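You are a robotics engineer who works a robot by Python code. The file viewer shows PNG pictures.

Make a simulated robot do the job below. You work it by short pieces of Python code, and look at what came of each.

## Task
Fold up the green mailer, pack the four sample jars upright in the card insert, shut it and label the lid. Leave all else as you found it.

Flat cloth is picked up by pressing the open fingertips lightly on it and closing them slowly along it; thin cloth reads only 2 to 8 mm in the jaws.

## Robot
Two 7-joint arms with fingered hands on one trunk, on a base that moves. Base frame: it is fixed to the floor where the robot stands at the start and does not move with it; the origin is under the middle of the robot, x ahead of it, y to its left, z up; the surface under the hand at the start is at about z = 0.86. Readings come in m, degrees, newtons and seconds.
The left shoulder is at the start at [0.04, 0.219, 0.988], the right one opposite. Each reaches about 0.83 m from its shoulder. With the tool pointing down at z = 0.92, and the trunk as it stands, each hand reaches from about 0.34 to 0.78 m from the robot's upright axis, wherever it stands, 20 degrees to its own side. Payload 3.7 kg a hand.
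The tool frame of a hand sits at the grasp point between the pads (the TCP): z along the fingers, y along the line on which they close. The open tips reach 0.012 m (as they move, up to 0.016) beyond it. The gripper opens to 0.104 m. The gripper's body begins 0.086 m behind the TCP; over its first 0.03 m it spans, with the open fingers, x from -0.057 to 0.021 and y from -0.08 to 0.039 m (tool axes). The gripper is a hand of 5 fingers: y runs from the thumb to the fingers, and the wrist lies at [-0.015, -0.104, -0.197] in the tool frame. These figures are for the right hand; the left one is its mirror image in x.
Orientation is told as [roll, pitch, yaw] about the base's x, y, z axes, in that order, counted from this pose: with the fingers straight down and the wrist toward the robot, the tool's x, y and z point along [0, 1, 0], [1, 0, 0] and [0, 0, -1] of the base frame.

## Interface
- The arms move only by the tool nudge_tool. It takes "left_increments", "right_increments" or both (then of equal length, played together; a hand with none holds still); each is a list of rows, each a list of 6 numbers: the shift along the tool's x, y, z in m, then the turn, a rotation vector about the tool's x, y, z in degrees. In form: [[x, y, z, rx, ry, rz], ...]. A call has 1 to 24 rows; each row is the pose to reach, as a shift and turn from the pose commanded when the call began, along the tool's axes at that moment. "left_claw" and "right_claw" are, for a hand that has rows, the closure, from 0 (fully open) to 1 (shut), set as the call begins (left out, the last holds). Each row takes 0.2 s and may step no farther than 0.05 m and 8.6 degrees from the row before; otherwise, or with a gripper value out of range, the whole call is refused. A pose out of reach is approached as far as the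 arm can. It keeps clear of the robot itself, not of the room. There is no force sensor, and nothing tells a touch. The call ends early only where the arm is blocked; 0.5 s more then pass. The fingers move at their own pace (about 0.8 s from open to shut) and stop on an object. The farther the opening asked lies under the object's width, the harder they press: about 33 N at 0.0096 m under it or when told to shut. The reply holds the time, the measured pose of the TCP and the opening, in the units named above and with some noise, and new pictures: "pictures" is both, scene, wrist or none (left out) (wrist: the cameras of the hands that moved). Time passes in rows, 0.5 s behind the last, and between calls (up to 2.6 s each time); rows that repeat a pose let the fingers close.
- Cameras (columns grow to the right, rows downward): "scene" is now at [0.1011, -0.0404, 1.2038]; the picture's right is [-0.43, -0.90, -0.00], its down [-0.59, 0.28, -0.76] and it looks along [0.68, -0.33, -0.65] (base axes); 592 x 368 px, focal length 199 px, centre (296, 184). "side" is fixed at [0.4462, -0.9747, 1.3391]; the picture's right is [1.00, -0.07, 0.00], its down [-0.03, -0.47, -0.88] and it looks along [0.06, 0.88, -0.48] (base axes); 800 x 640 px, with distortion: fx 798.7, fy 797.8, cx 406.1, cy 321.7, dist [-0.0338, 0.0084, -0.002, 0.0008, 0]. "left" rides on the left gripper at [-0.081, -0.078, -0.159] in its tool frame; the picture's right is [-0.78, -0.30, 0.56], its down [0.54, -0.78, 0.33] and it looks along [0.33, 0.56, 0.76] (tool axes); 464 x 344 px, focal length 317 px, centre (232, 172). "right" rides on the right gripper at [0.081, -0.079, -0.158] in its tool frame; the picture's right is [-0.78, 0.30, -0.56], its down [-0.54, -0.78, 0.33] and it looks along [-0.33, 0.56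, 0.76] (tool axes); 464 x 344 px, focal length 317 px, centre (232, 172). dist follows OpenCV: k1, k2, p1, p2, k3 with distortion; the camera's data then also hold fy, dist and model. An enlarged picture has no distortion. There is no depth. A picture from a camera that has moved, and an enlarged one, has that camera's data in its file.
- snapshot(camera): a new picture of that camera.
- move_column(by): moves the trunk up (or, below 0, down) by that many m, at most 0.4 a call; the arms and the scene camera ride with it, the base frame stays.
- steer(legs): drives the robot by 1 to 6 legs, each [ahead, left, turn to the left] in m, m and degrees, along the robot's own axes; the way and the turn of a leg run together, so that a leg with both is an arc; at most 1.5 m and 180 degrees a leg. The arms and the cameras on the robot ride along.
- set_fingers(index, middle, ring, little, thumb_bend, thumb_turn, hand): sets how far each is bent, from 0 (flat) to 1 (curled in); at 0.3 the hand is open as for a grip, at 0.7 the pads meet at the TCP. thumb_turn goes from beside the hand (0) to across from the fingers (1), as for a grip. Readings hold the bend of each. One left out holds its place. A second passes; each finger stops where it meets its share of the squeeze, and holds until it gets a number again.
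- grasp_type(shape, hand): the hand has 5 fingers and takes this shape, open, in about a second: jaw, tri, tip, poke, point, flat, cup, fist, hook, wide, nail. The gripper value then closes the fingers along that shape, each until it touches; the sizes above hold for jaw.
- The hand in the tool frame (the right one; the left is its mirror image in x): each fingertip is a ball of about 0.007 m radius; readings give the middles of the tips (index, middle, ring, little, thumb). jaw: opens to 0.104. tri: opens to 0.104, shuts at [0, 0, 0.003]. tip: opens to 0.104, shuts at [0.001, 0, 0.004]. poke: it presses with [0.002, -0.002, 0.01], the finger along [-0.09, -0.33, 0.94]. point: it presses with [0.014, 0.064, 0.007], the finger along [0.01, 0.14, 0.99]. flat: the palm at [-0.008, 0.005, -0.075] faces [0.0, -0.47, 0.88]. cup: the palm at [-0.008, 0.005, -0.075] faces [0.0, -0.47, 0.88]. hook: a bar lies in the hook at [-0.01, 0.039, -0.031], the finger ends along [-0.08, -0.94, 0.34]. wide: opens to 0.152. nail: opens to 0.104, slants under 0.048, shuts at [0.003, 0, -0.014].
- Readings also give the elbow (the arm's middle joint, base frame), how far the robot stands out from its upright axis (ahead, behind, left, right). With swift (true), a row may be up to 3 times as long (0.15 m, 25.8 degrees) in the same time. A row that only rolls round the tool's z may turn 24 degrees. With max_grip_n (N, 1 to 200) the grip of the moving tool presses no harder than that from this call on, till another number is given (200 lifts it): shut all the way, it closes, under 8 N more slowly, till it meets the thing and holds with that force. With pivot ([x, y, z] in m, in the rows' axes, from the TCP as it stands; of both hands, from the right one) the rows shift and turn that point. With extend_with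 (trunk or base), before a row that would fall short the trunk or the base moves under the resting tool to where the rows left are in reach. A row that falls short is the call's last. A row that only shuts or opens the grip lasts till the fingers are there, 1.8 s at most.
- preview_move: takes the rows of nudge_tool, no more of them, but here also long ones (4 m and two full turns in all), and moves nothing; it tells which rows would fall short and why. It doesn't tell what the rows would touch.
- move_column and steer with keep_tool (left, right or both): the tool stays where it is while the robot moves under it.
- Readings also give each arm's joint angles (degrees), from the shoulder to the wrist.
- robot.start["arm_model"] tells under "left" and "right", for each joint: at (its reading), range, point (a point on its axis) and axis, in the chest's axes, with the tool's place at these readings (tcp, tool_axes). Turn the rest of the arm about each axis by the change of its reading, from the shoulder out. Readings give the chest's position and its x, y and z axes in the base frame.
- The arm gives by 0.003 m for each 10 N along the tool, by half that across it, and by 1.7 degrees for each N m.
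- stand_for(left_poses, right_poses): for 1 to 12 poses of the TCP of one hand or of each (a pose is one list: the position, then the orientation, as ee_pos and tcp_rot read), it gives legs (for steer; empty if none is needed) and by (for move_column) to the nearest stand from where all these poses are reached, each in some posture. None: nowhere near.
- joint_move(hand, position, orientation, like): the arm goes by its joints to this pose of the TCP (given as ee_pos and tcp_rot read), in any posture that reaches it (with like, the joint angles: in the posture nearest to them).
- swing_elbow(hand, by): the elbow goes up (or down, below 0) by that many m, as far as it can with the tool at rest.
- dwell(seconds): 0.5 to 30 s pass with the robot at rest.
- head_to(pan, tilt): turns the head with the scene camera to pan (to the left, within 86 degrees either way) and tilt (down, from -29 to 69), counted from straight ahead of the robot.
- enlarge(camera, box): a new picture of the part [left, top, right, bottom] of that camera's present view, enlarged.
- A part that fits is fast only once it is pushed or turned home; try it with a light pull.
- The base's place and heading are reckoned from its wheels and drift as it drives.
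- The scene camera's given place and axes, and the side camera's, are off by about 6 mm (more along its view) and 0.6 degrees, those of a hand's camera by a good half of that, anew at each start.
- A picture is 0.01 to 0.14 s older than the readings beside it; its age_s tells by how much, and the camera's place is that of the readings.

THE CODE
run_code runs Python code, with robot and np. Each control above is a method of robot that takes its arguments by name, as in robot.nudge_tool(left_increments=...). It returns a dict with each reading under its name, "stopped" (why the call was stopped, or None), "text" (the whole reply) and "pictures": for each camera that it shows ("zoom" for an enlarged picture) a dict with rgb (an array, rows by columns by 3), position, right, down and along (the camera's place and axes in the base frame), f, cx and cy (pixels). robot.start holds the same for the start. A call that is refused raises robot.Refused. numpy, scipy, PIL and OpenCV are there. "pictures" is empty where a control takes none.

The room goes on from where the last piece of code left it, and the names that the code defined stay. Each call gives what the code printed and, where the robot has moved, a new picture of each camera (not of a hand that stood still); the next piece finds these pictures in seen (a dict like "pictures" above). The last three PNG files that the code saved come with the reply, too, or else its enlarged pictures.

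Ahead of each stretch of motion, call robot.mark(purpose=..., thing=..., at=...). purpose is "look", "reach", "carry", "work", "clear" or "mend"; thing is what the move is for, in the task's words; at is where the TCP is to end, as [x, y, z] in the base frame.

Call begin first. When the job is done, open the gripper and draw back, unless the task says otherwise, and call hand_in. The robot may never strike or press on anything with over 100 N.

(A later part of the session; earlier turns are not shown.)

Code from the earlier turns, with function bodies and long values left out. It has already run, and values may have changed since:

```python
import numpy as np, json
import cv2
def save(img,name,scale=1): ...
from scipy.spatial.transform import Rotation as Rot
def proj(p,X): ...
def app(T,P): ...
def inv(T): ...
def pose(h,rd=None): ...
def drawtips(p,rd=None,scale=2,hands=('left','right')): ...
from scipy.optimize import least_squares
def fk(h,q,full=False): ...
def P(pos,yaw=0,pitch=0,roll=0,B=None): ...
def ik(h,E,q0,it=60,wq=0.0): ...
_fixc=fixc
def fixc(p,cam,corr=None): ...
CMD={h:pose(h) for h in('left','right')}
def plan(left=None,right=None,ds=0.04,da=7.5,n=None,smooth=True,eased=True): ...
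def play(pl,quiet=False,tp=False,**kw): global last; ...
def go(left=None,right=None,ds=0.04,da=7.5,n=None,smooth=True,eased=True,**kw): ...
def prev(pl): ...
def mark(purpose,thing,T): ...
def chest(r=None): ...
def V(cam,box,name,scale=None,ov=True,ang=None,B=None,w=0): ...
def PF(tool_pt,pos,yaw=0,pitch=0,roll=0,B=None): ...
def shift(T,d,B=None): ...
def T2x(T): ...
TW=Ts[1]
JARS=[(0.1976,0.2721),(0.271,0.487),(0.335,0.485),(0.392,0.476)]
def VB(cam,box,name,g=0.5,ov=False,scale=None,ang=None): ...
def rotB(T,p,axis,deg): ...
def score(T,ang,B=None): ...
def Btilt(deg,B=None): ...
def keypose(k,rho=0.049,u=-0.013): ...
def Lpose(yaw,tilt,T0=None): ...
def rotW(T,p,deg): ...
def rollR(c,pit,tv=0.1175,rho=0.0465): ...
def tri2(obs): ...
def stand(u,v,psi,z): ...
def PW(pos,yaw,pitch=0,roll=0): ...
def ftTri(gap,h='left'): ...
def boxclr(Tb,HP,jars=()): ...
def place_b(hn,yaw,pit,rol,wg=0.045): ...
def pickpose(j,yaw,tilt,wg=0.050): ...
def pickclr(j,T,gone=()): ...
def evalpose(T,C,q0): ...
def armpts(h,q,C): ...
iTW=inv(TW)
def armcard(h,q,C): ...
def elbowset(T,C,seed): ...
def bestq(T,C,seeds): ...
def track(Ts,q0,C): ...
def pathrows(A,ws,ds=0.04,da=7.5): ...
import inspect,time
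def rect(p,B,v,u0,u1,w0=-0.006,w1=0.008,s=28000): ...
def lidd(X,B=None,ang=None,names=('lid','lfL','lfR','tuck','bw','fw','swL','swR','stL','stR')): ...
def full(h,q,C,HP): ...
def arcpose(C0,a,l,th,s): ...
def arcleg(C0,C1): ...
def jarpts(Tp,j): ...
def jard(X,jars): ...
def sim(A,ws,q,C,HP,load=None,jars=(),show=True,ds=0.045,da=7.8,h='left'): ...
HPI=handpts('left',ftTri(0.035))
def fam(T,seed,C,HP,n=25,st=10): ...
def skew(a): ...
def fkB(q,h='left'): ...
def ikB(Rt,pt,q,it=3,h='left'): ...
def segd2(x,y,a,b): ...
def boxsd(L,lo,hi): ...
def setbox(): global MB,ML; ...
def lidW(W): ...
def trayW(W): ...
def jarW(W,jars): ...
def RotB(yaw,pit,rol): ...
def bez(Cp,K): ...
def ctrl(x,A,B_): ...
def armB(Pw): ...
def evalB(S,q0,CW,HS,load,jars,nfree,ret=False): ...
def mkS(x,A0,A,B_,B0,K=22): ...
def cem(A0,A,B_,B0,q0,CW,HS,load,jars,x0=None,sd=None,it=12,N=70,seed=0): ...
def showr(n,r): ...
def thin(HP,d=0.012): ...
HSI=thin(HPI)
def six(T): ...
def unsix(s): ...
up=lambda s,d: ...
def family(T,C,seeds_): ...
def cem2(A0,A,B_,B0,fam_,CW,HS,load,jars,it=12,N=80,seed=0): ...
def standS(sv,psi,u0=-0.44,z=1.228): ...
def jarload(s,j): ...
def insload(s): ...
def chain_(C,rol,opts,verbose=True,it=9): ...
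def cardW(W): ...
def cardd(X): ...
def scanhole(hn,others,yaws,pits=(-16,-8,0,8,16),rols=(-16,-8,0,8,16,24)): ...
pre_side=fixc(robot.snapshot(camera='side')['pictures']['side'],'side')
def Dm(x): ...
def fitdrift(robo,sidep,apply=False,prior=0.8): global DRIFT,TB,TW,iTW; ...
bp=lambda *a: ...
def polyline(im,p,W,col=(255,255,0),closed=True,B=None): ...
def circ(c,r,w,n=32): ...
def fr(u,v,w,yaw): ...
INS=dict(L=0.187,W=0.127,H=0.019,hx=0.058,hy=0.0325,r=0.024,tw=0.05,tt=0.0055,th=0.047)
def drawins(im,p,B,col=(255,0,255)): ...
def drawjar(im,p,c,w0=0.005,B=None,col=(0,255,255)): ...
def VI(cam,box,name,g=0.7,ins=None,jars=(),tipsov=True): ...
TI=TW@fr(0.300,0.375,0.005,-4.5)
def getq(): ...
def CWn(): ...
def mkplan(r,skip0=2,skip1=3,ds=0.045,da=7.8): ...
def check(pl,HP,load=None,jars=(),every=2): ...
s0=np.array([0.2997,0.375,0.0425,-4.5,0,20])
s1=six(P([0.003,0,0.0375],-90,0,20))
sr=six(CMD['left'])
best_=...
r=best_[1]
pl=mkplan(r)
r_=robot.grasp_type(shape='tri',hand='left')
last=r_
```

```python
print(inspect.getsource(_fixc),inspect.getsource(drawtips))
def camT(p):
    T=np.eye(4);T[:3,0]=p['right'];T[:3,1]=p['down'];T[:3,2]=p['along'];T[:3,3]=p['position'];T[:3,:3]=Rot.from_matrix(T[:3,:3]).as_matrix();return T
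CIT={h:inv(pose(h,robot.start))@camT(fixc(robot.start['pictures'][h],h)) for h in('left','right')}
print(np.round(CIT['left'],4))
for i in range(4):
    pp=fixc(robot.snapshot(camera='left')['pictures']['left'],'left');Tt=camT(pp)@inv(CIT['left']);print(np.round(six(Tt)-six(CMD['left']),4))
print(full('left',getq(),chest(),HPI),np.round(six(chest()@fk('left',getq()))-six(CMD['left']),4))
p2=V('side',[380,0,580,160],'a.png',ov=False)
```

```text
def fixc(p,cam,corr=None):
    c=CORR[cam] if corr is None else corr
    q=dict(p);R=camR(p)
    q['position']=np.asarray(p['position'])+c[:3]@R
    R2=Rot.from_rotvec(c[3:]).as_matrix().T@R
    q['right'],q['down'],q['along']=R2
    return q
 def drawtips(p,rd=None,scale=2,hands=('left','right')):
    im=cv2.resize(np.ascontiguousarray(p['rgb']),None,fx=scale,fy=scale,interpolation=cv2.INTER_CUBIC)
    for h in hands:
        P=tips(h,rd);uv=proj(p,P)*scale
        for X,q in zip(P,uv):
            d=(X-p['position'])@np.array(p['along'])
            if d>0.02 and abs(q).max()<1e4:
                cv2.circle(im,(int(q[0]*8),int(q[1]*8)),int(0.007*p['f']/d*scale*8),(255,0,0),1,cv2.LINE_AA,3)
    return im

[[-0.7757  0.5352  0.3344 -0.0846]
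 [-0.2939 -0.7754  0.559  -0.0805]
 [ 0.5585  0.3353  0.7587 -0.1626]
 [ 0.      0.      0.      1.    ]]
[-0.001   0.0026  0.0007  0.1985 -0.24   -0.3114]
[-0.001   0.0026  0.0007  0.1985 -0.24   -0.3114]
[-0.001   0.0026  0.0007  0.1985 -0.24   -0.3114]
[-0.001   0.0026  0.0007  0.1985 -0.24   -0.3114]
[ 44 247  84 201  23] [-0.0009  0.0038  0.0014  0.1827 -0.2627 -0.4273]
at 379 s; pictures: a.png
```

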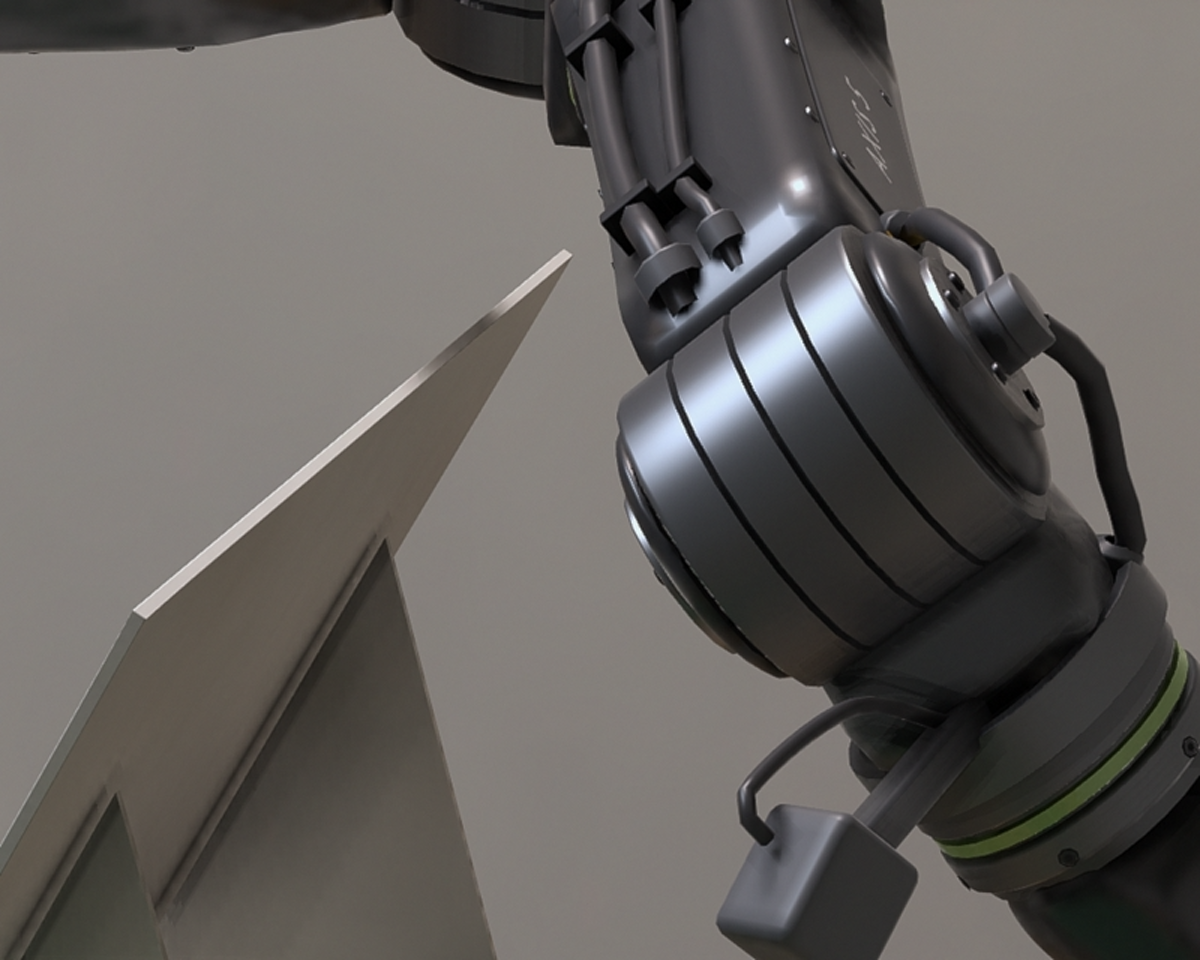

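```python
def rebase(p,h,zoom=True):
    pp=fixc(robot.snapshot(camera=h)['pictures'][h],h);D=CMD[h]@inv(camT(pp)@inv(CIT[h]))
    q=dict(p);q['position']=app(D,p['position'])
    for k in('right','down','along'): q[k]=D[:3,:3]@p[k]
    return q
def fitobj(picks,B,free='xyt'):
    """picks: (p,px,py,point in the object's frame)"""
    def mk(x):
        d=dict(zip(free,x));D=np.eye(4);D[:3,3]=[d.get('x',0),d.get('y',0),d.get('z',0)]
        D[:3,:3]=Rot.from_euler('xyz',[d.get('r',0),d.get('p',0),d.get('t',0)],degrees=True).as_matrix();return B@D
    def f(x):
        T=mk(x);o=[]
        for p,a,b,X in picks:
            X=app(T,np.array(X,float));o+=list((proj(p,X)[0]-np.array([a,b])/p['scale'])/p['f']*((X-p['position'])@p['along'])/0.001)
        return np.array(o)
    s=least_squares(f,np.zeros(len(free)),loss='soft_l1',x_scale=[.003 if c in'xyz' else 1 for c in free]);print(dict(zip(free,np.round(s.x,4).tolist())),'res',np.round(s.fun,1));return mk(s.x)
p3=VB('left',[220,70,464,344],'b.png',0.7)
p3r=rebase(p3,'left')
im=cv2.resize(p3['rgb'],None,fx=2.5,fy=2.5,interpolation=cv2.INTER_CUBIC);drawins(im,p3r,TI);save(im,'a.png')
```

```text
at 379 s; pictures: b.png, a.png
```

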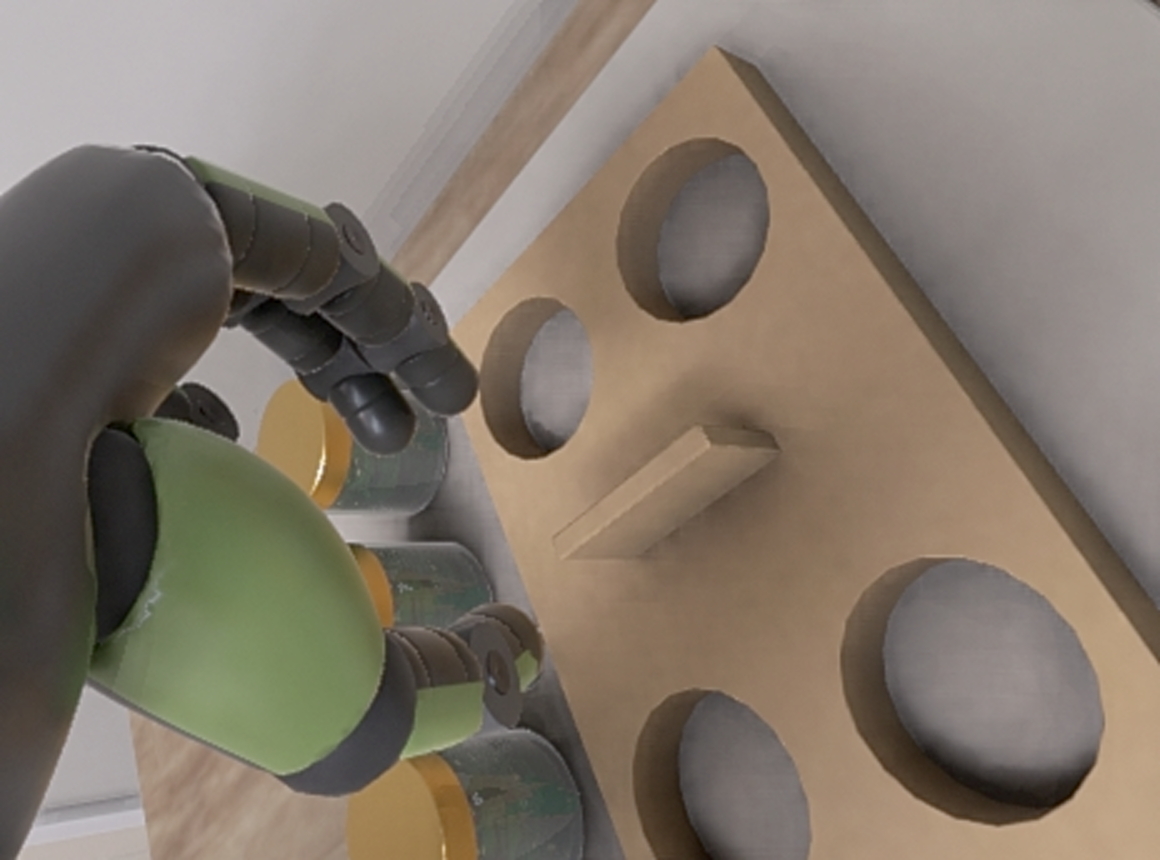

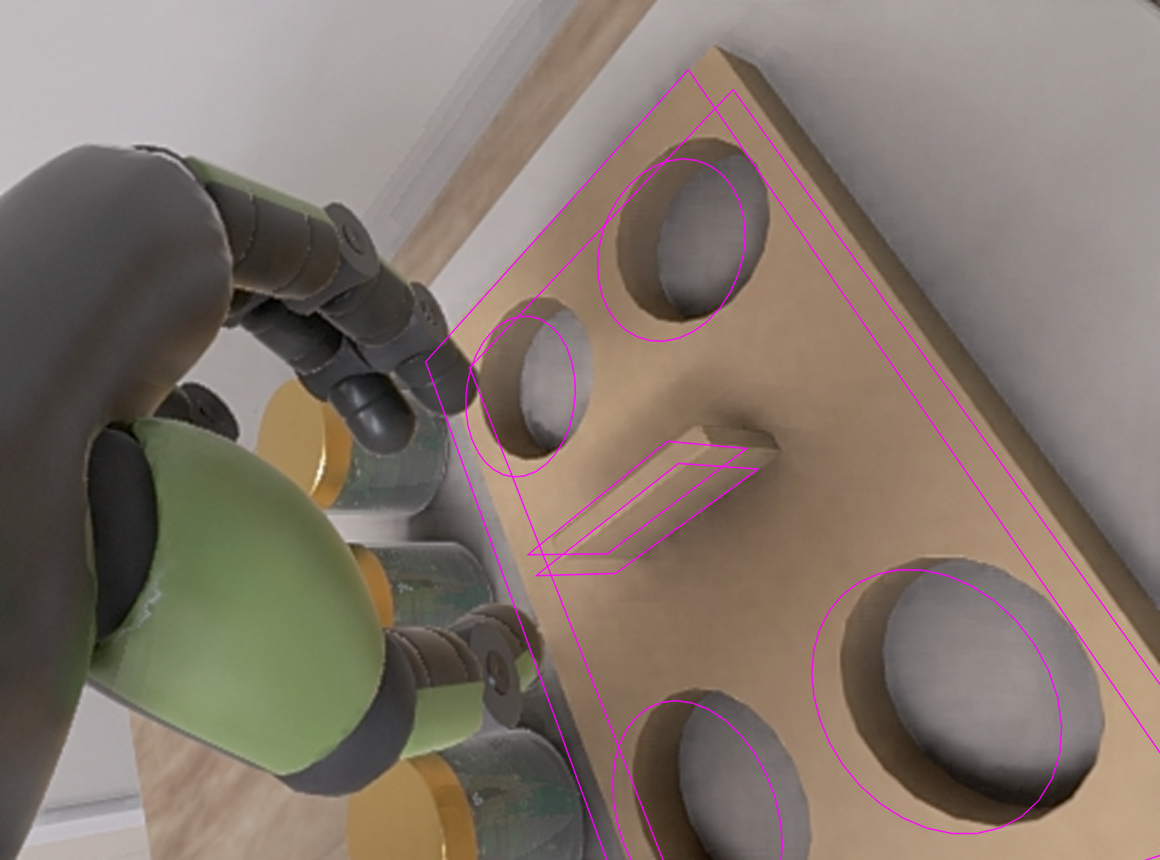

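```python
H=INS['H']
pk=[(p3r,717,45,(0.0935,-0.0635,H)),(p3r,756,65,(0.0935,-0.0635,0)),(p3r,697,425,(0.0027,-0.025,0.047)),(p3r,712,445,(-0.0027,-0.025,0.047)),(p3r,552,540,(0.0027,0.025,0.047)),(p3r,560,560,(-0.0027,0.025,0.047)),(p3r,779,449,(-0.0027,-0.025,H)),(p3r,693,229,(0.058,-0.0325,H)),(p3r,537,377,(0.058,0.0325,H)),(p3r,968,686,(-0.058,-0.0325,H))]
Ta=fitobj(pk,TI,'xyzt');Tb=fitobj(pk,TI,'xyt');Tc=fitobj(pk,TI,'xyzrpt')
p2=VB('side',[550,190,660,278],'a.png',0.7)
print(np.round(proj(p2,app(CMD['left'],np.array(last['left_fingertips'])))[[0,1,4]]*1.5))
```

```text
{'x': -0.001, 'y': -0.0089, 'z': 0.0, 't': -0.3067} res [-0.3 -0.2  1.1  0.2  0.3 -0.6 -0.4 -0.2 -0.2 -0.1 -0.2  0.1  2.2  0.6 -0.2 -0.1 -0.2  0.6 -0.5 -0.4]
{'x': -0.001, 'y': -0.0089, 't': -0.3068} res [-0.3 -0.2  1.1  0.2  0.3 -0.6 -0.4 -0.2 -0.2 -0.1 -0.2  0.1  2.2  0.6 -0.2 -0.1 -0.2  0.6 -0.5 -0.4]
{'x': -0.0004, 'y': -0.0084, 'z': -0.0009, 'r': -0.0983, 'p': -0.5451, 't': -0.572} res [-0.5 -0.3  0.9 -0.   0.4 -0.3 -0.3  0.2 -0.  -0.1  0.1  0.1  2.1  0.6 -0.3 -0.1 -0.3  0.3 -0.7 -0.5]
[[752. 574.]
 [785. 467.]
 [293. 447.]]
at 379 s; pictures: a.png
```

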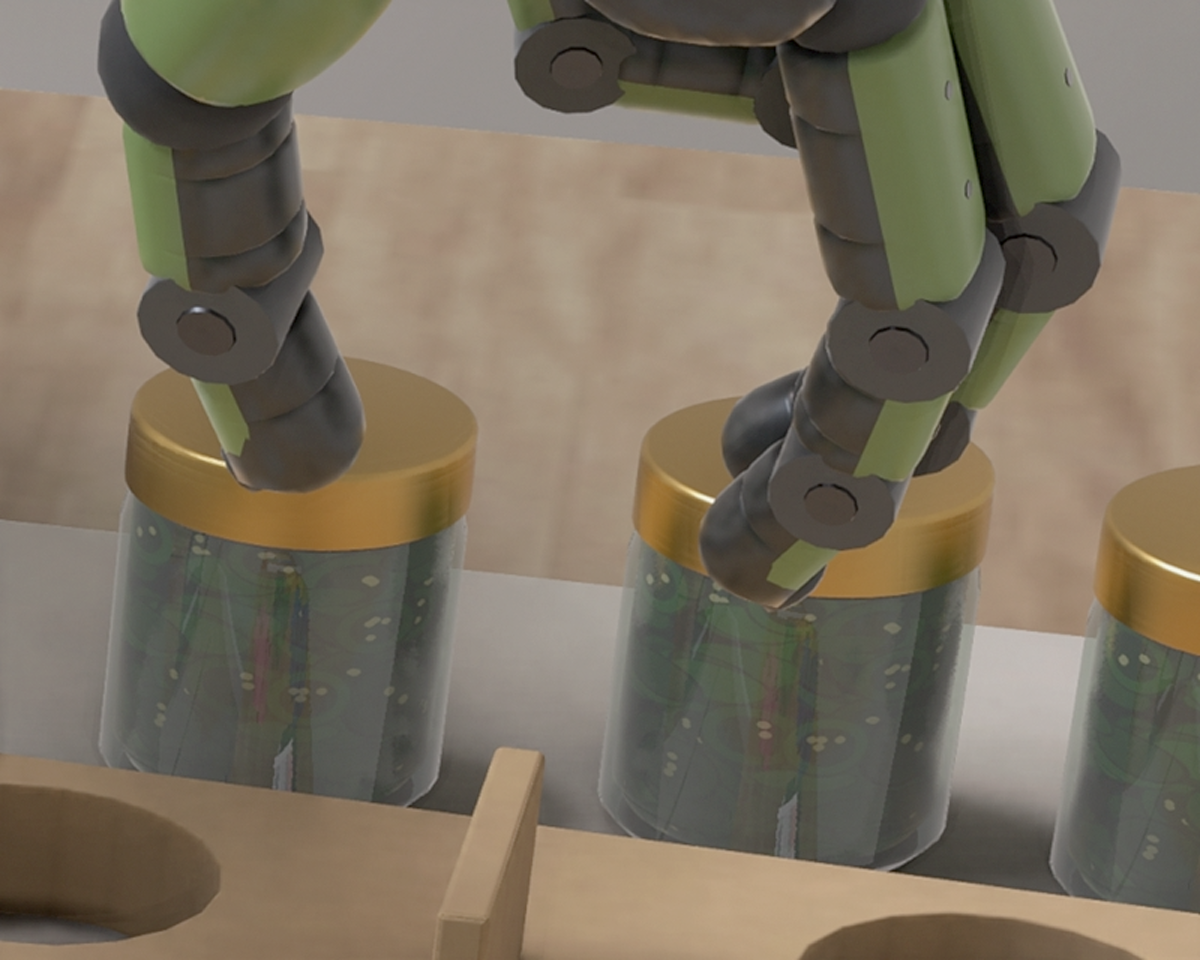

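```python
TIc=Tb;TOFF=(inv(TW)@TIc)[:3,3]-(inv(TW)@TI)[:3,3];print(TOFF)
G=PF([0,0,0.0035],[0,0,0.0345],0,0,20,B=TIc)
pl=plan(left=[shift(G,[0,0,0.025],B=TW),G],n=4);check(pl,HPI,jars=JARS,every=9)
mark('reach','card insert',G)
play(pl,quiet=True,left_claw=0.72)
go(left=[G],n=1,left_claw=1.0,max_grip_n=16,tp=True)
p3=VB('left',[140,100,400,300],'b.png',0.7)
p2=VB('side',[500,200,700,350],'a.png',0.7)
print(full('left',getq(),chest(),HPI))
```

```text
[-0.0017 -0.0088  0.    ]
[ 0.299  0.37   0.088 -4.597 -0.    20.   ] [ 107   80 -125   90   51  -79   74] [ 45 235  82 192  22  84 999 999 999] e0
[ 0.298  0.365  0.043 -4.807 -0.    20.   ] [ 101   76 -128   87   51  -73   80] [ 35 218  84 183  19  70 999 999 999] e0
4 rows; min armC,armB,hC,hB,mg,hJ,ldC,ldB,ldJ [ 35 218  80 183  19  70 999 999 999]
t=382.6 stop=None chest z 1.224
 left [0.3189 0.4291 0.0562] rpy [19.6  0.3  0.1] err(mm,deg) [-5.6 -4.3 13.4] [-0.4  0.3  0.4] gap 0.0048 tri q [ 101.   77. -126.   87.   52.  -74.   79.] elb [0.11 0.62 0.37]
    bend [0.73, 0.72, 1.0, 1.0, 0.63, 1.0] tips(tool) [[-0.0073, -0.0012, 0.0009], [0.0074, -0.0004, 0.001], [0.025, -0.0065, -0.0638], [0.0358, -0.0077, -0.0678], [0.0058, -0.011, -0.0001]]
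    tips(box) [[0.3177, 0.4225, 0.0529], [0.3185, 0.4364, 0.0577], [0.3128, 0.4312, 0.1247], [0.3116, 0.44, 0.1321], [0.3079, 0.4345, 0.0583]]
 right [-0.4006  0.0309  0.1772] rpy [-3.6 12.1  0.4] err(mm,deg) [-2.2  0.4  2.3] [-0.  -0.2  0.1] gap 0.0961 point q [  49.   46.  -30.  119.   77. -101.   -9.] elb [-0.69  0.08  0.23]
    bend [0.29, 1.0, 1.0, 1.0, 0.99, 0.87] tips(tool) [[0.0143, 0.062, 0.0003], [-0.01, -0.0072, -0.0575], [-0.025, -0.0086, -0.0619], [-0.0367, -0.0102, -0.0669], [0.0179, 0.0308, -0.0262]]
    tips(box) [[-0.3403, 0.0456, 0.163], [-0.3954, 0.0246, 0.2354], [-0.3956, 0.0099, 0.2409], [-0.3959, -0.0015, 0.2469], [-0.3654, 0.0507, 0.1952]]
[ 35 216  77 179  22]
at 383 s; pictures: scene, right, left, side, b.png, a.png
```

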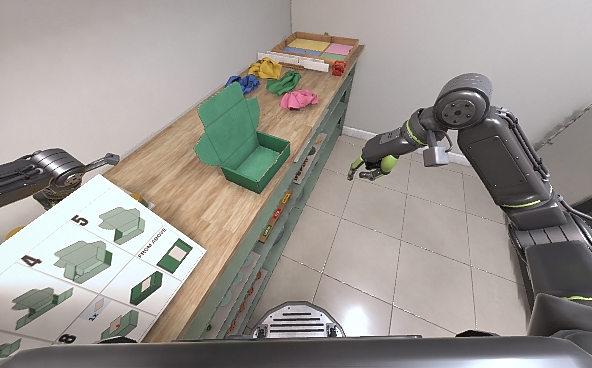

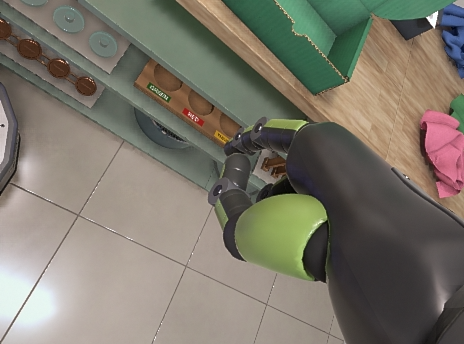

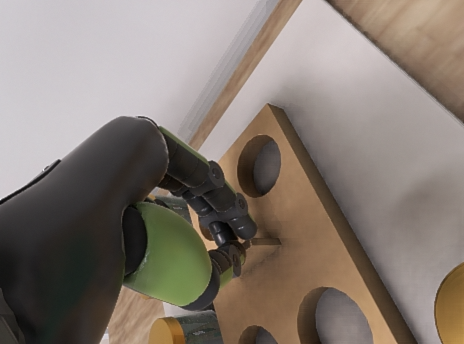

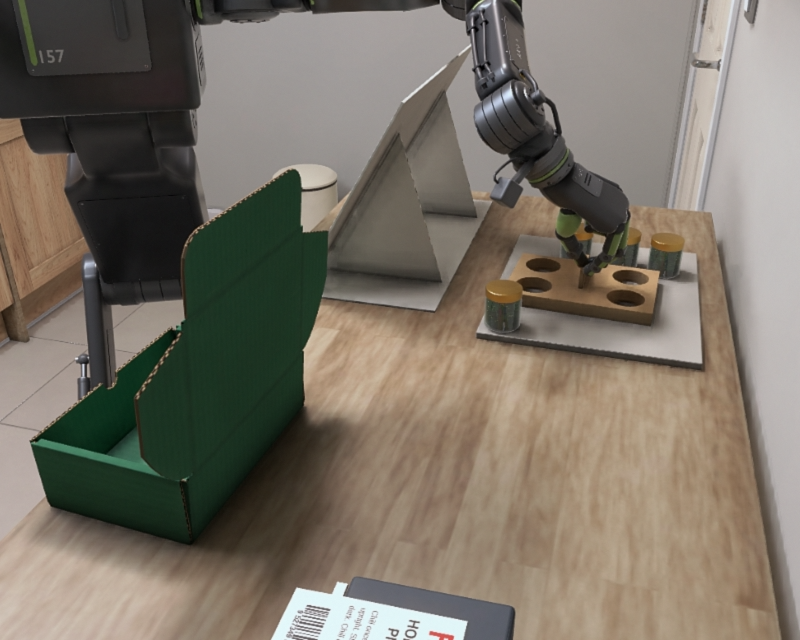

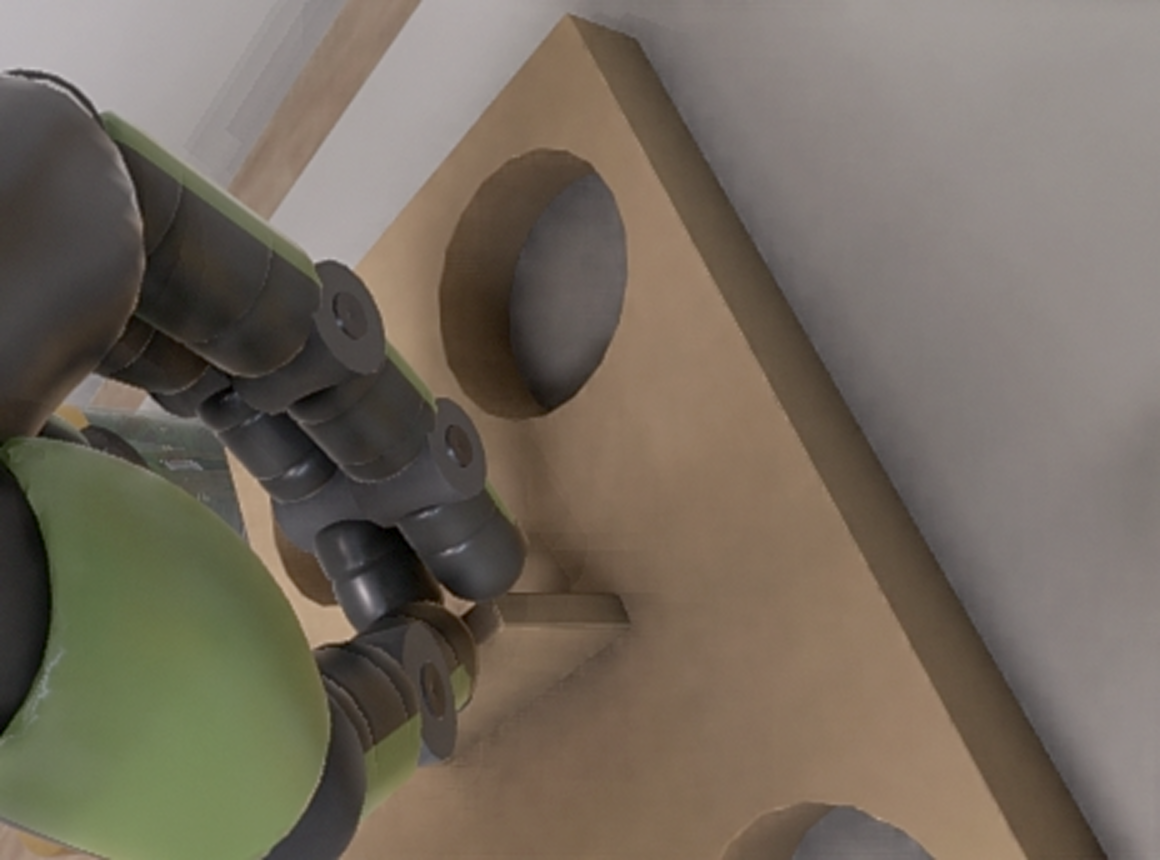

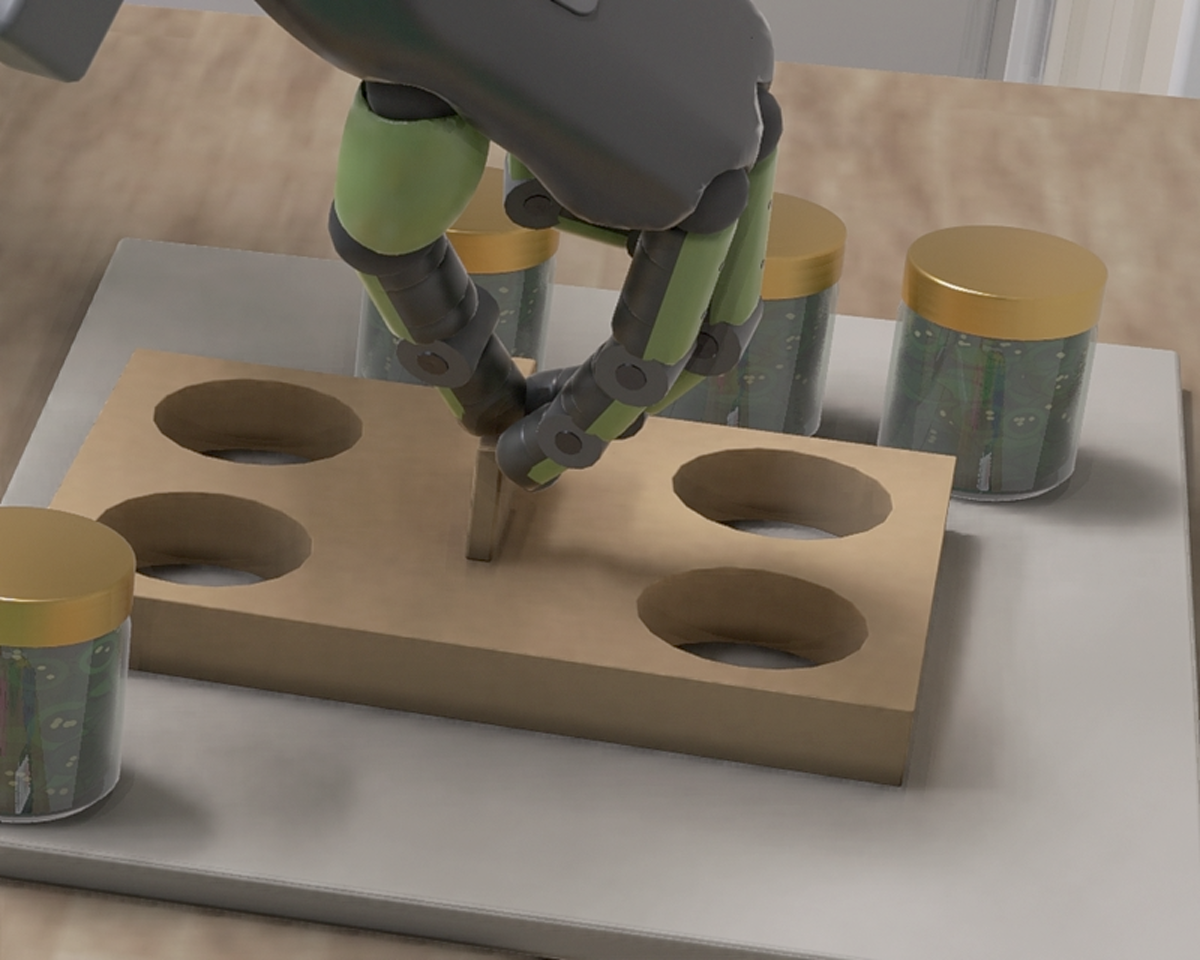

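```python
print(last['chest axes'],last['chest position'],last['text'][:200])
print(np.round(six(chest()@fk('left',getq()))-six(CMD['left']),4))
X,R_,pts=armpts('left',getq(),chest());print(np.round(app(iTW,pts),3));print(np.round(1000*(cardd(X)-R_)))
p2=V('side',[330,0,580,200],'a.png',ov=False)
p1=V('scene',[0,130,160,260],'b.png',ov=False)
sn=robot.snapshot(camera='side')['pictures']['side']
d=np.abs(sn['rgb'].astype(int)-pre_side['rgb'].astype(int)).sum(2);save(np.clip(d*2,0,255).astype(np.uint8)[...,None].repeat(3,2),'c.png')
```

```text
[[0.107, -0.9943, 0.0003], [0.9943, 0.107, 0.0036], [-0.0036, -0.0001, 1.0]] [0.088, 0.2666, 1.2235] clock: 382.6
left_ee_pos: [0.7482, -0.0637, 0.9191]
left_tcp_rot: [19.6, 0.3, -22.2]
left_finger_gap: 0.0048
left_shape: tri
left_bend: [0.73, 0.72, 1.0, 1.0, 0.63, 1.0]
left_fingertips: [[-0.0073, -0
[-0.0063 -0.0034  0.0132  0.3843 -0.3616 -0.5315]
[[-0.282  0.5    0.362]
 [-0.22   0.528  0.362]
 [-0.126  0.546  0.366]
 [ 0.095  0.57   0.368]
 [ 0.137  0.493  0.33 ]
 [ 0.185  0.318  0.248]
 [ 0.219  0.33   0.206]]
[237. 218. 198. 179. 160. 140. 121. 103.  87.  72.  59.  50.  45.  45.  50.  50.  44.  40.  36.  35.  37.  41.  43.  45.  48.  53.  58.  64.  69.  75.  76.  78.  81.  84.  87.  90.  93.  97. 100.
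 103. 106. 109. 113. 116. 119.]
at 383 s; pictures: a.png, b.png, c.png
```

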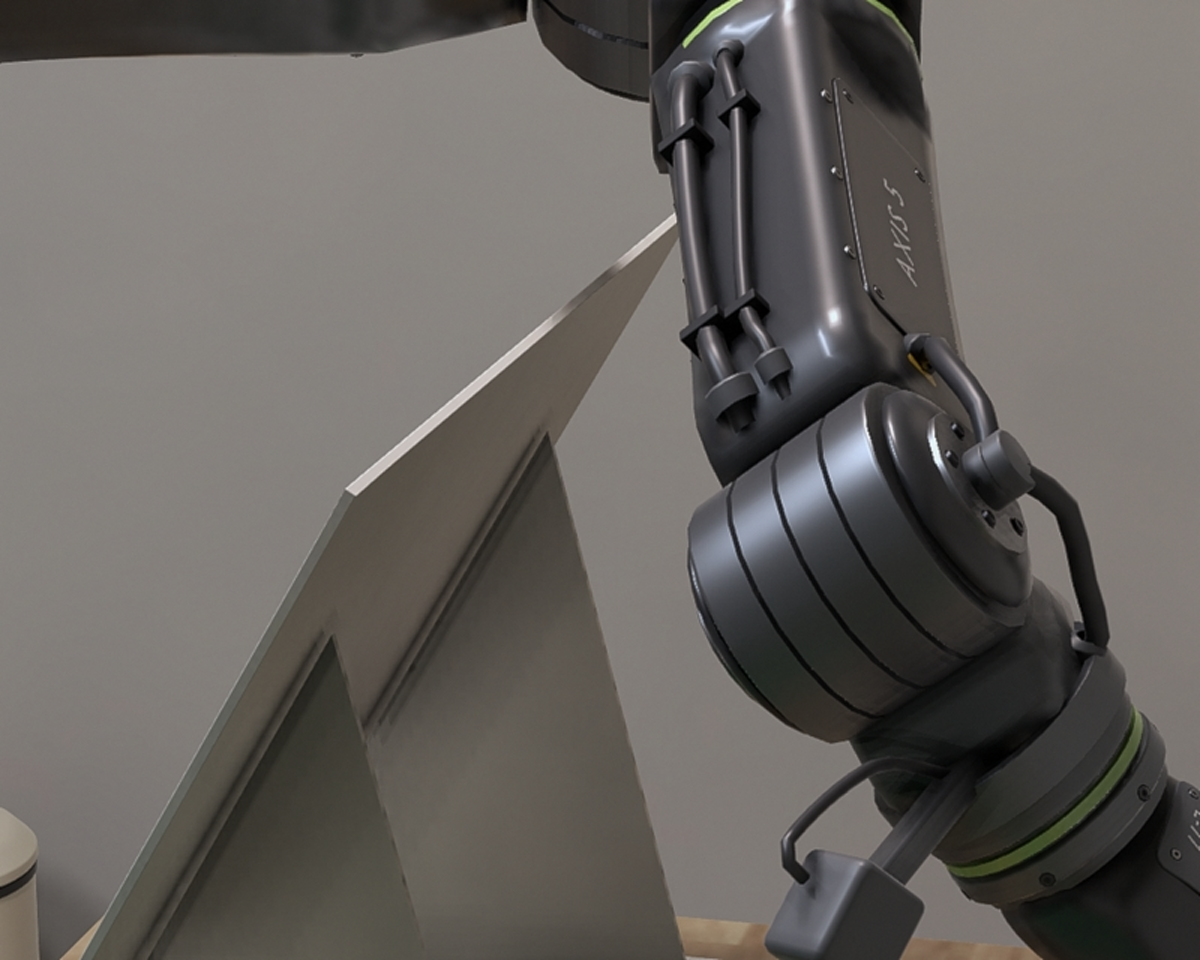

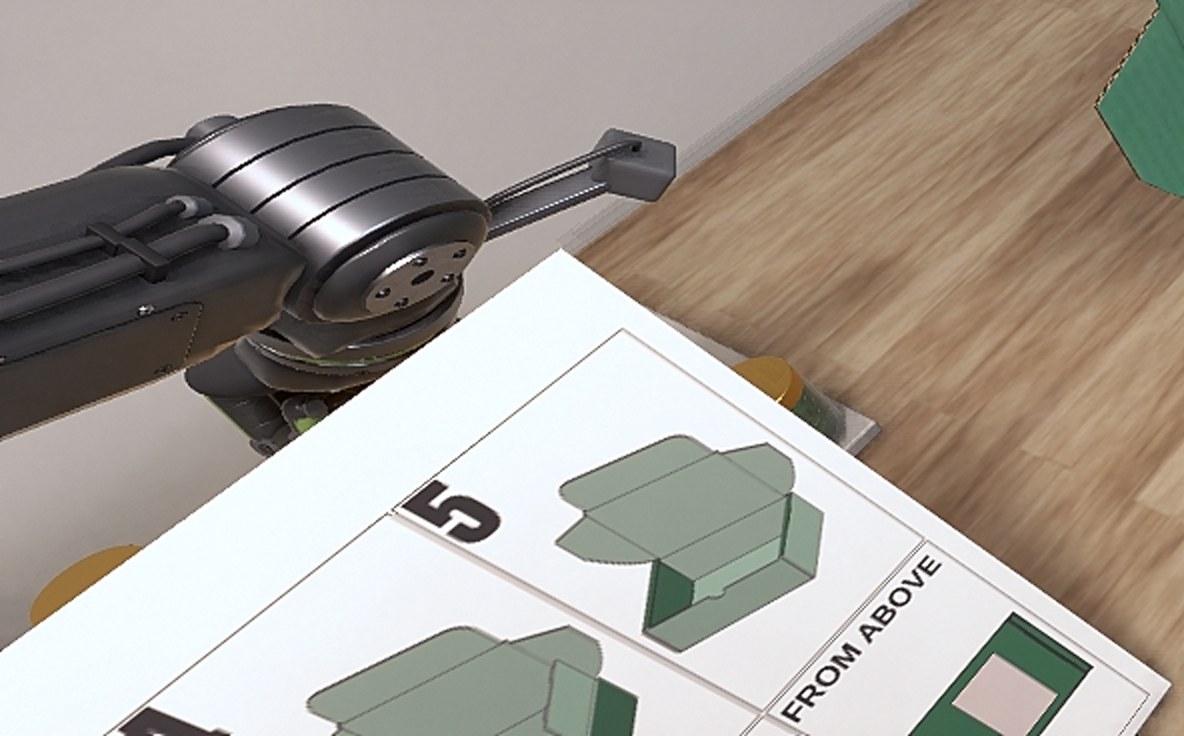

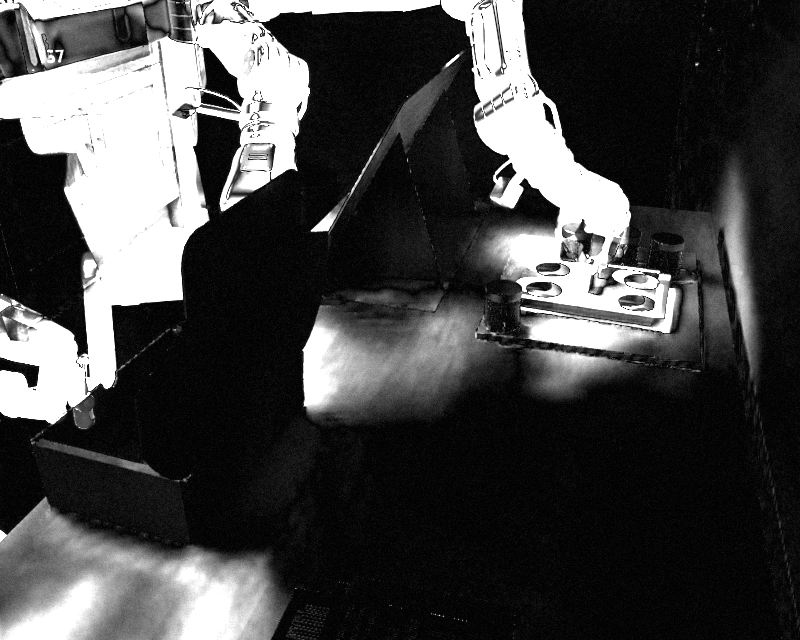

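```python
A=CMD['left']
Hh=shift(A,[-0.008,0.003,0.042],B=TW)
mark('mend','card insert',Hh)
play({'left':[shift(A,[-0.003,-0.002,0.014],B=TW),shift(A,[-0.005,0,0.03],B=TW)]},quiet=True)
play({'left':[Hh]},left_claw=0.6,max_grip_n=200,tp=True)
p3=VB('left',[190,70,464,344],'b.png',0.7);p3r=rebase(p3,'left')
p2=VI('side',[500,200,700,350],'a.png',0.7,TI,JARS)
```

```text
t=384.2 stop=None chest z 1.224
 left [0.3152 0.4392 0.0868] rpy [19.6  0.2  0.1] err(mm,deg) [-1.2  3.5  2. ] [-0.4  0.2  0.4] gap 0.0303 tri q [ 105.   81. -122.   92.   50.  -81.   75.] elb [0.11 0.65 0.37]
    bend [0.57, 0.56, 0.98, 0.98, 0.58, 1.0] tips(tool) [[-0.008, 0.0239, 0.0044], [0.0078, 0.0251, 0.004], [0.0252, -0.0056, -0.0587], [0.0357, -0.0083, -0.0644], [-0.0002, -0.0258, 0.0032]]
    tips(box) [[0.3391, 0.4332, 0.0799], [0.3403, 0.4479, 0.0856], [0.3098, 0.4432, 0.1506], [0.3071, 0.4512, 0.1595], [0.2894, 0.44, 0.0838]]
 right [-0.398   0.0302  0.1778] rpy [-3.6 12.4  0.4] err(mm,deg) [ 0.4 -0.3  2.9] [-0.   0.1  0.1] gap 0.0961 point q [  49.   46.  -30.  119.   77. -101.   -9.] elb [-0.7   0.08  0.23]
    bend [0.29, 1.0, 1.0, 1.0, 0.99, 0.87] tips(tool) [[0.0143, 0.062, 0.0003], [-0.01, -0.0072, -0.0575], [-0.025, -0.0086, -0.0619], [-0.0367, -0.0102, -0.0669], [0.0179, 0.0308, -0.0262]]
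    tips(box) [[-0.3378, 0.0449, 0.1633], [-0.3926, 0.0239, 0.236], [-0.3927, 0.0092, 0.2415], [-0.3929, -0.0022, 0.2474], [-0.3627, 0.05, 0.1956]]
at 384 s; pictures: scene, right, left, side, b.png, a.png
```

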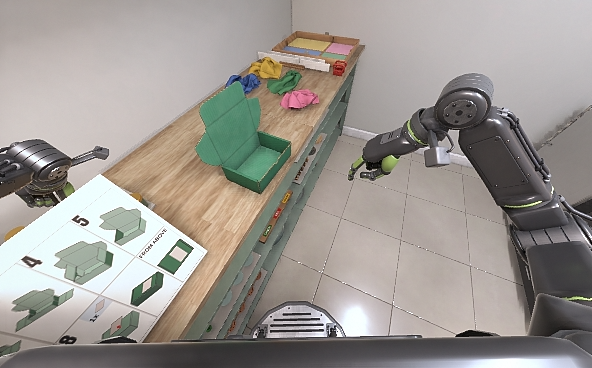

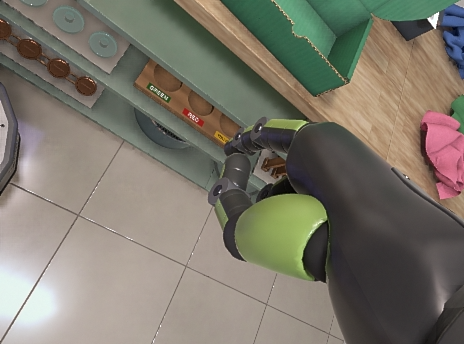

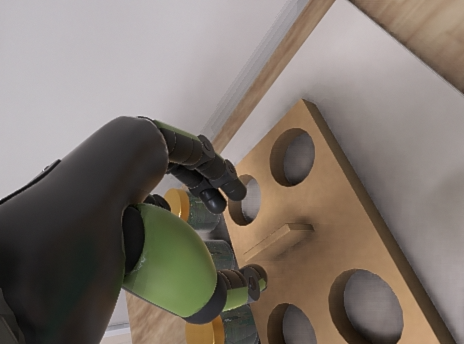

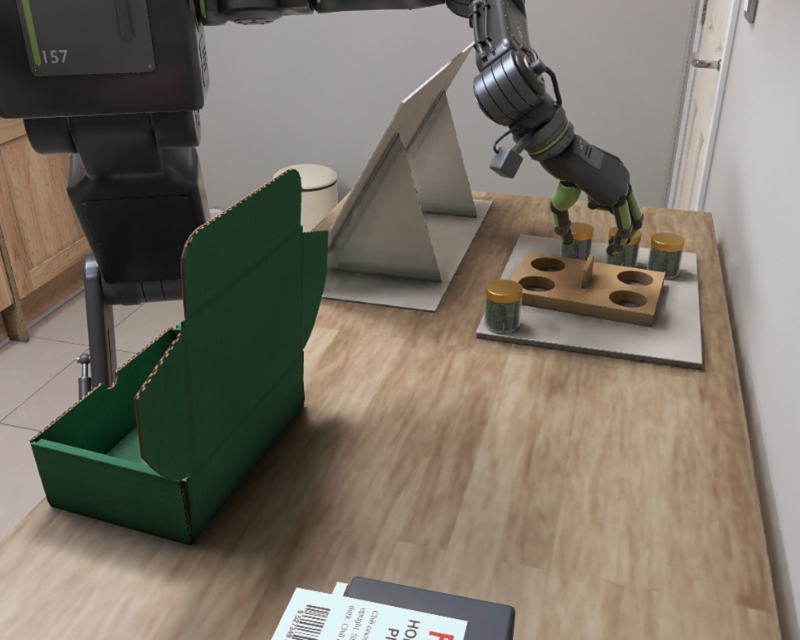

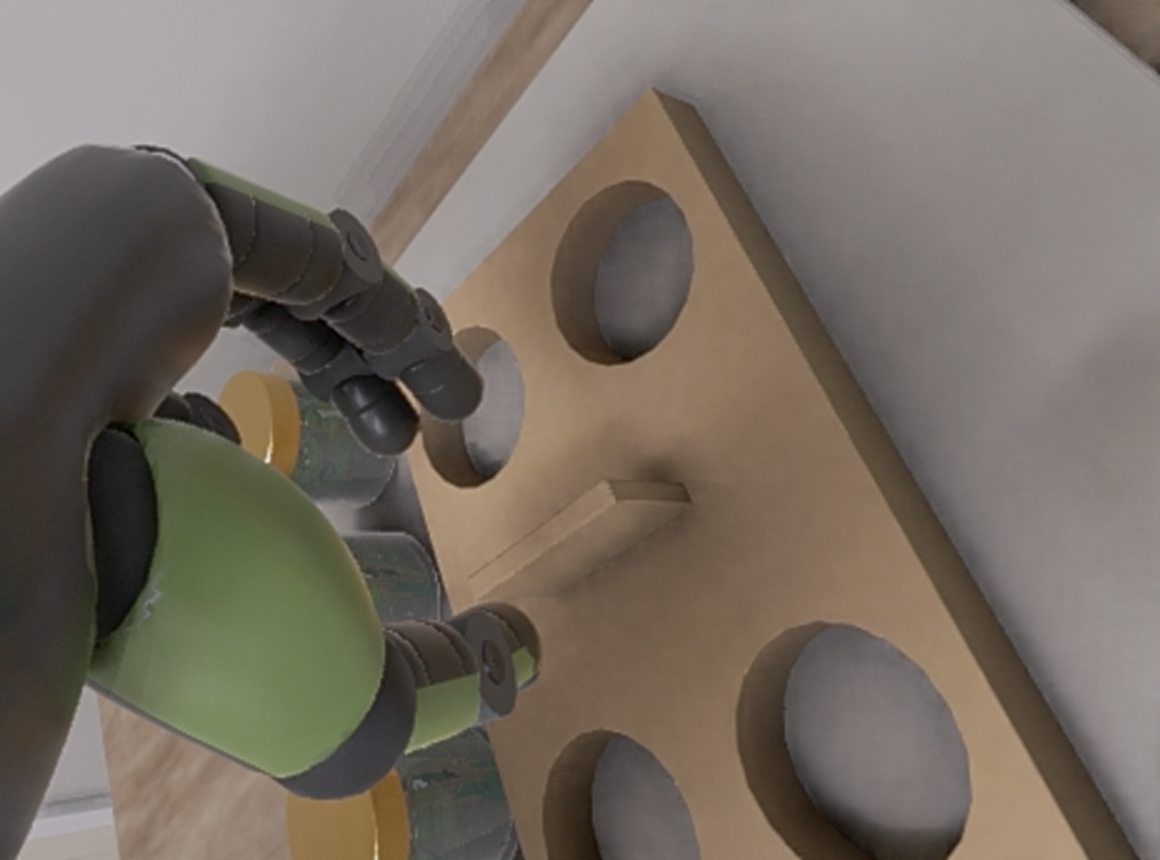

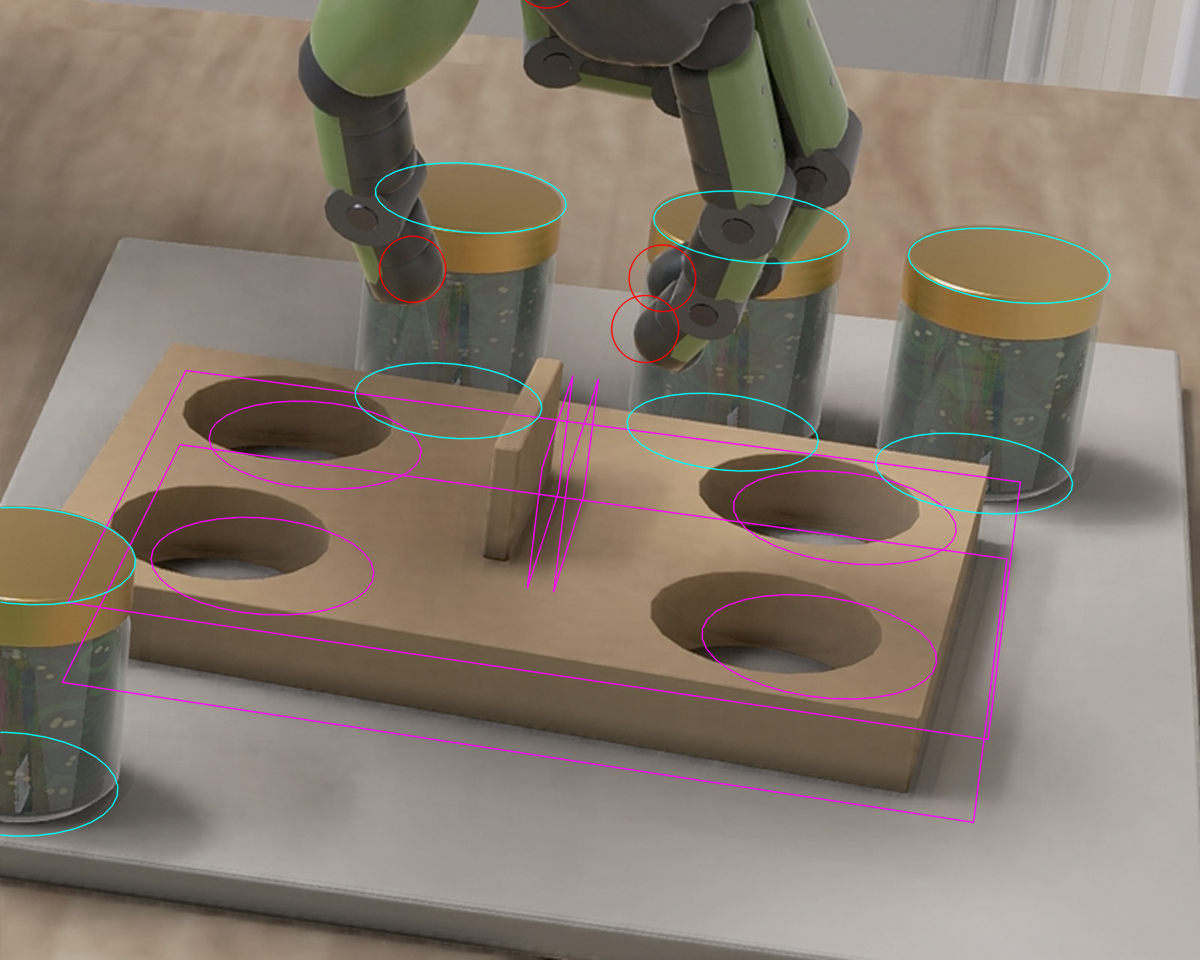

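```python
pk=[(p3r,654,87,(0.0935,-0.0635,H)),(p3r,695,105,(0.0935,-0.0635,0)),(p3r,607,480,(0.0027,-0.025,0.047)),(p3r,614,501,(-0.0027,-0.025,0.047)),(p3r,469,577,(0.0027,0.025,0.047)),(p3r,477,598,(-0.0027,0.025,0.047)),(p3r,622,271,(0.058,-0.0325,H)),(p3r,473,406,(0.058,0.0325,H))]
Ta=fitobj(pk,TIc,'xyzt');TIc=fitobj(pk,TIc,'xyt')
ps=[(p2,989,465,(0.0935,0.0635,H)),(p2,921,718,(0.0935,-0.0635,H)),(p2,908,792,(0.0935,-0.0635,0)),(p2,173,343,(-0.0935,0.0635,H)),(p2,484,556,(-0.0027,-0.025,H)),(p2,507,559,(0.0027,-0.025,H))]
TI=fitobj(ps,TI,'xyt');print(np.round((inv(TW)@TIc)[:3,3]-(inv(TW)@TI)[:3,3],4),np.round(T2x(inv(TW)@TIc),4),np.round(T2x(inv(TW)@TI),4))
G=PF([0,0,0.0035],[0,0,0.0345],0,0,20,B=TIc)
pl=plan(left=[shift(G,[0,0,0.022],B=TW),G],n=4);check(pl,HPI,jars=JARS,every=9)
mark('mend','card insert',G)
play(pl,tp=True)
p3=VB('left',[140,100,400,300],'b.png',0.7)
p2=VB('side',[520,210,660,320],'a.png',0.7)
```

```text
{'x': -0.0099, 'y': 0.0117, 'z': -0.001, 't': -2.801} res [-0.4 -0.1  1.3  0.4 -0.3 -0.8  0.2 -0.3 -0.1  0.1 -0.4  0.2  0.1  0.1  0.1  0.3]
{'x': -0.0105, 'y': 0.0109, 't': -2.7266} res [-0.4 -0.5  1.3 -0.  -0.3 -0.7  0.2 -0.2 -0.2  0.4 -0.6  0.5  0.1 -0.1 -0.1  0.4]
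{'x': -0.0098, 'y': 0.0116, 't': -2.917} res [ 0.3  0.   0.1 -0.9 -0.   0.8 -0.3 -0.8 -0.3  0.1  0.2  0.4]
[-0.0024 -0.0094  0.    ] [ 0.2887  0.378  -7.5335] [ 0.2911  0.3874 -7.417 ]
[ 0.289  0.373  0.078 -5.771 -0.    20.   ] [ 104   81 -123   93   49  -79   76] [ 38 229  71 184  24  81 999 999 999] e0
[ 0.289  0.377  0.043 -7.533 -0.    20.   ] [ 100   80 -126   92   47  -73   79] [ 28 226  73 183  21  73 999 999 999] e0
4 rows; min armC,armB,hC,hB,mg,hJ,ldC,ldB,ldJ [ 28 226  69 183  21  73 999 999 999]
t=385.5 stop=None chest z 1.223
 left [0.3126 0.4463 0.0459] rpy [19.9  0.2 -3. ] err(mm,deg) [-1.4  2.   3.1] [-0.1  0.2  0. ] gap 0.0413 tri q [ 100.   81. -124.   92.   47.  -74.   78.] elb [0.11 0.65 0.36]
    bend [0.54, 0.54, 0.95, 0.96, 0.54, 1.0] tips(tool) [[-0.0086, 0.0273, 0.0034], [0.0096, 0.0279, 0.0044], [0.0253, -0.0072, -0.0563], [0.037, -0.0077, -0.0614], [0.0007, -0.0297, 0.0025]]
    tips(box) [[0.3395, 0.438, 0.0397], [0.341, 0.4554, 0.0449], [0.3058, 0.4513, 0.1075], [0.3059, 0.4606, 0.1162], [0.283, 0.4494, 0.0439]]
 right [-0.3963  0.0303  0.1777] rpy [-3.6 12.4  0.4] err(mm,deg) [ 2.1 -0.3  2.8] [-0.   0.1  0.1] gap 0.0961 point q [  49.   46.  -30.  119.   77. -101.   -9.] elb [-0.69  0.08  0.23]
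    bend [0.29, 1.0, 1.0, 1.0, 0.99, 0.87] tips(tool) [[0.0143, 0.062, 0.0003], [-0.01, -0.0072, -0.0575], [-0.025, -0.0086, -0.0619], [-0.0367, -0.0102, -0.0669], [0.0179, 0.0308, -0.0262]]
    tips(box) [[-0.3361, 0.045, 0.1632], [-0.3909, 0.0239, 0.2359], [-0.391, 0.0092, 0.2414], [-0.3912, -0.0021, 0.2473], [-0.361, 0.05, 0.1955]]
at 386 s; pictures: scene, left, side, b.png, a.png
```

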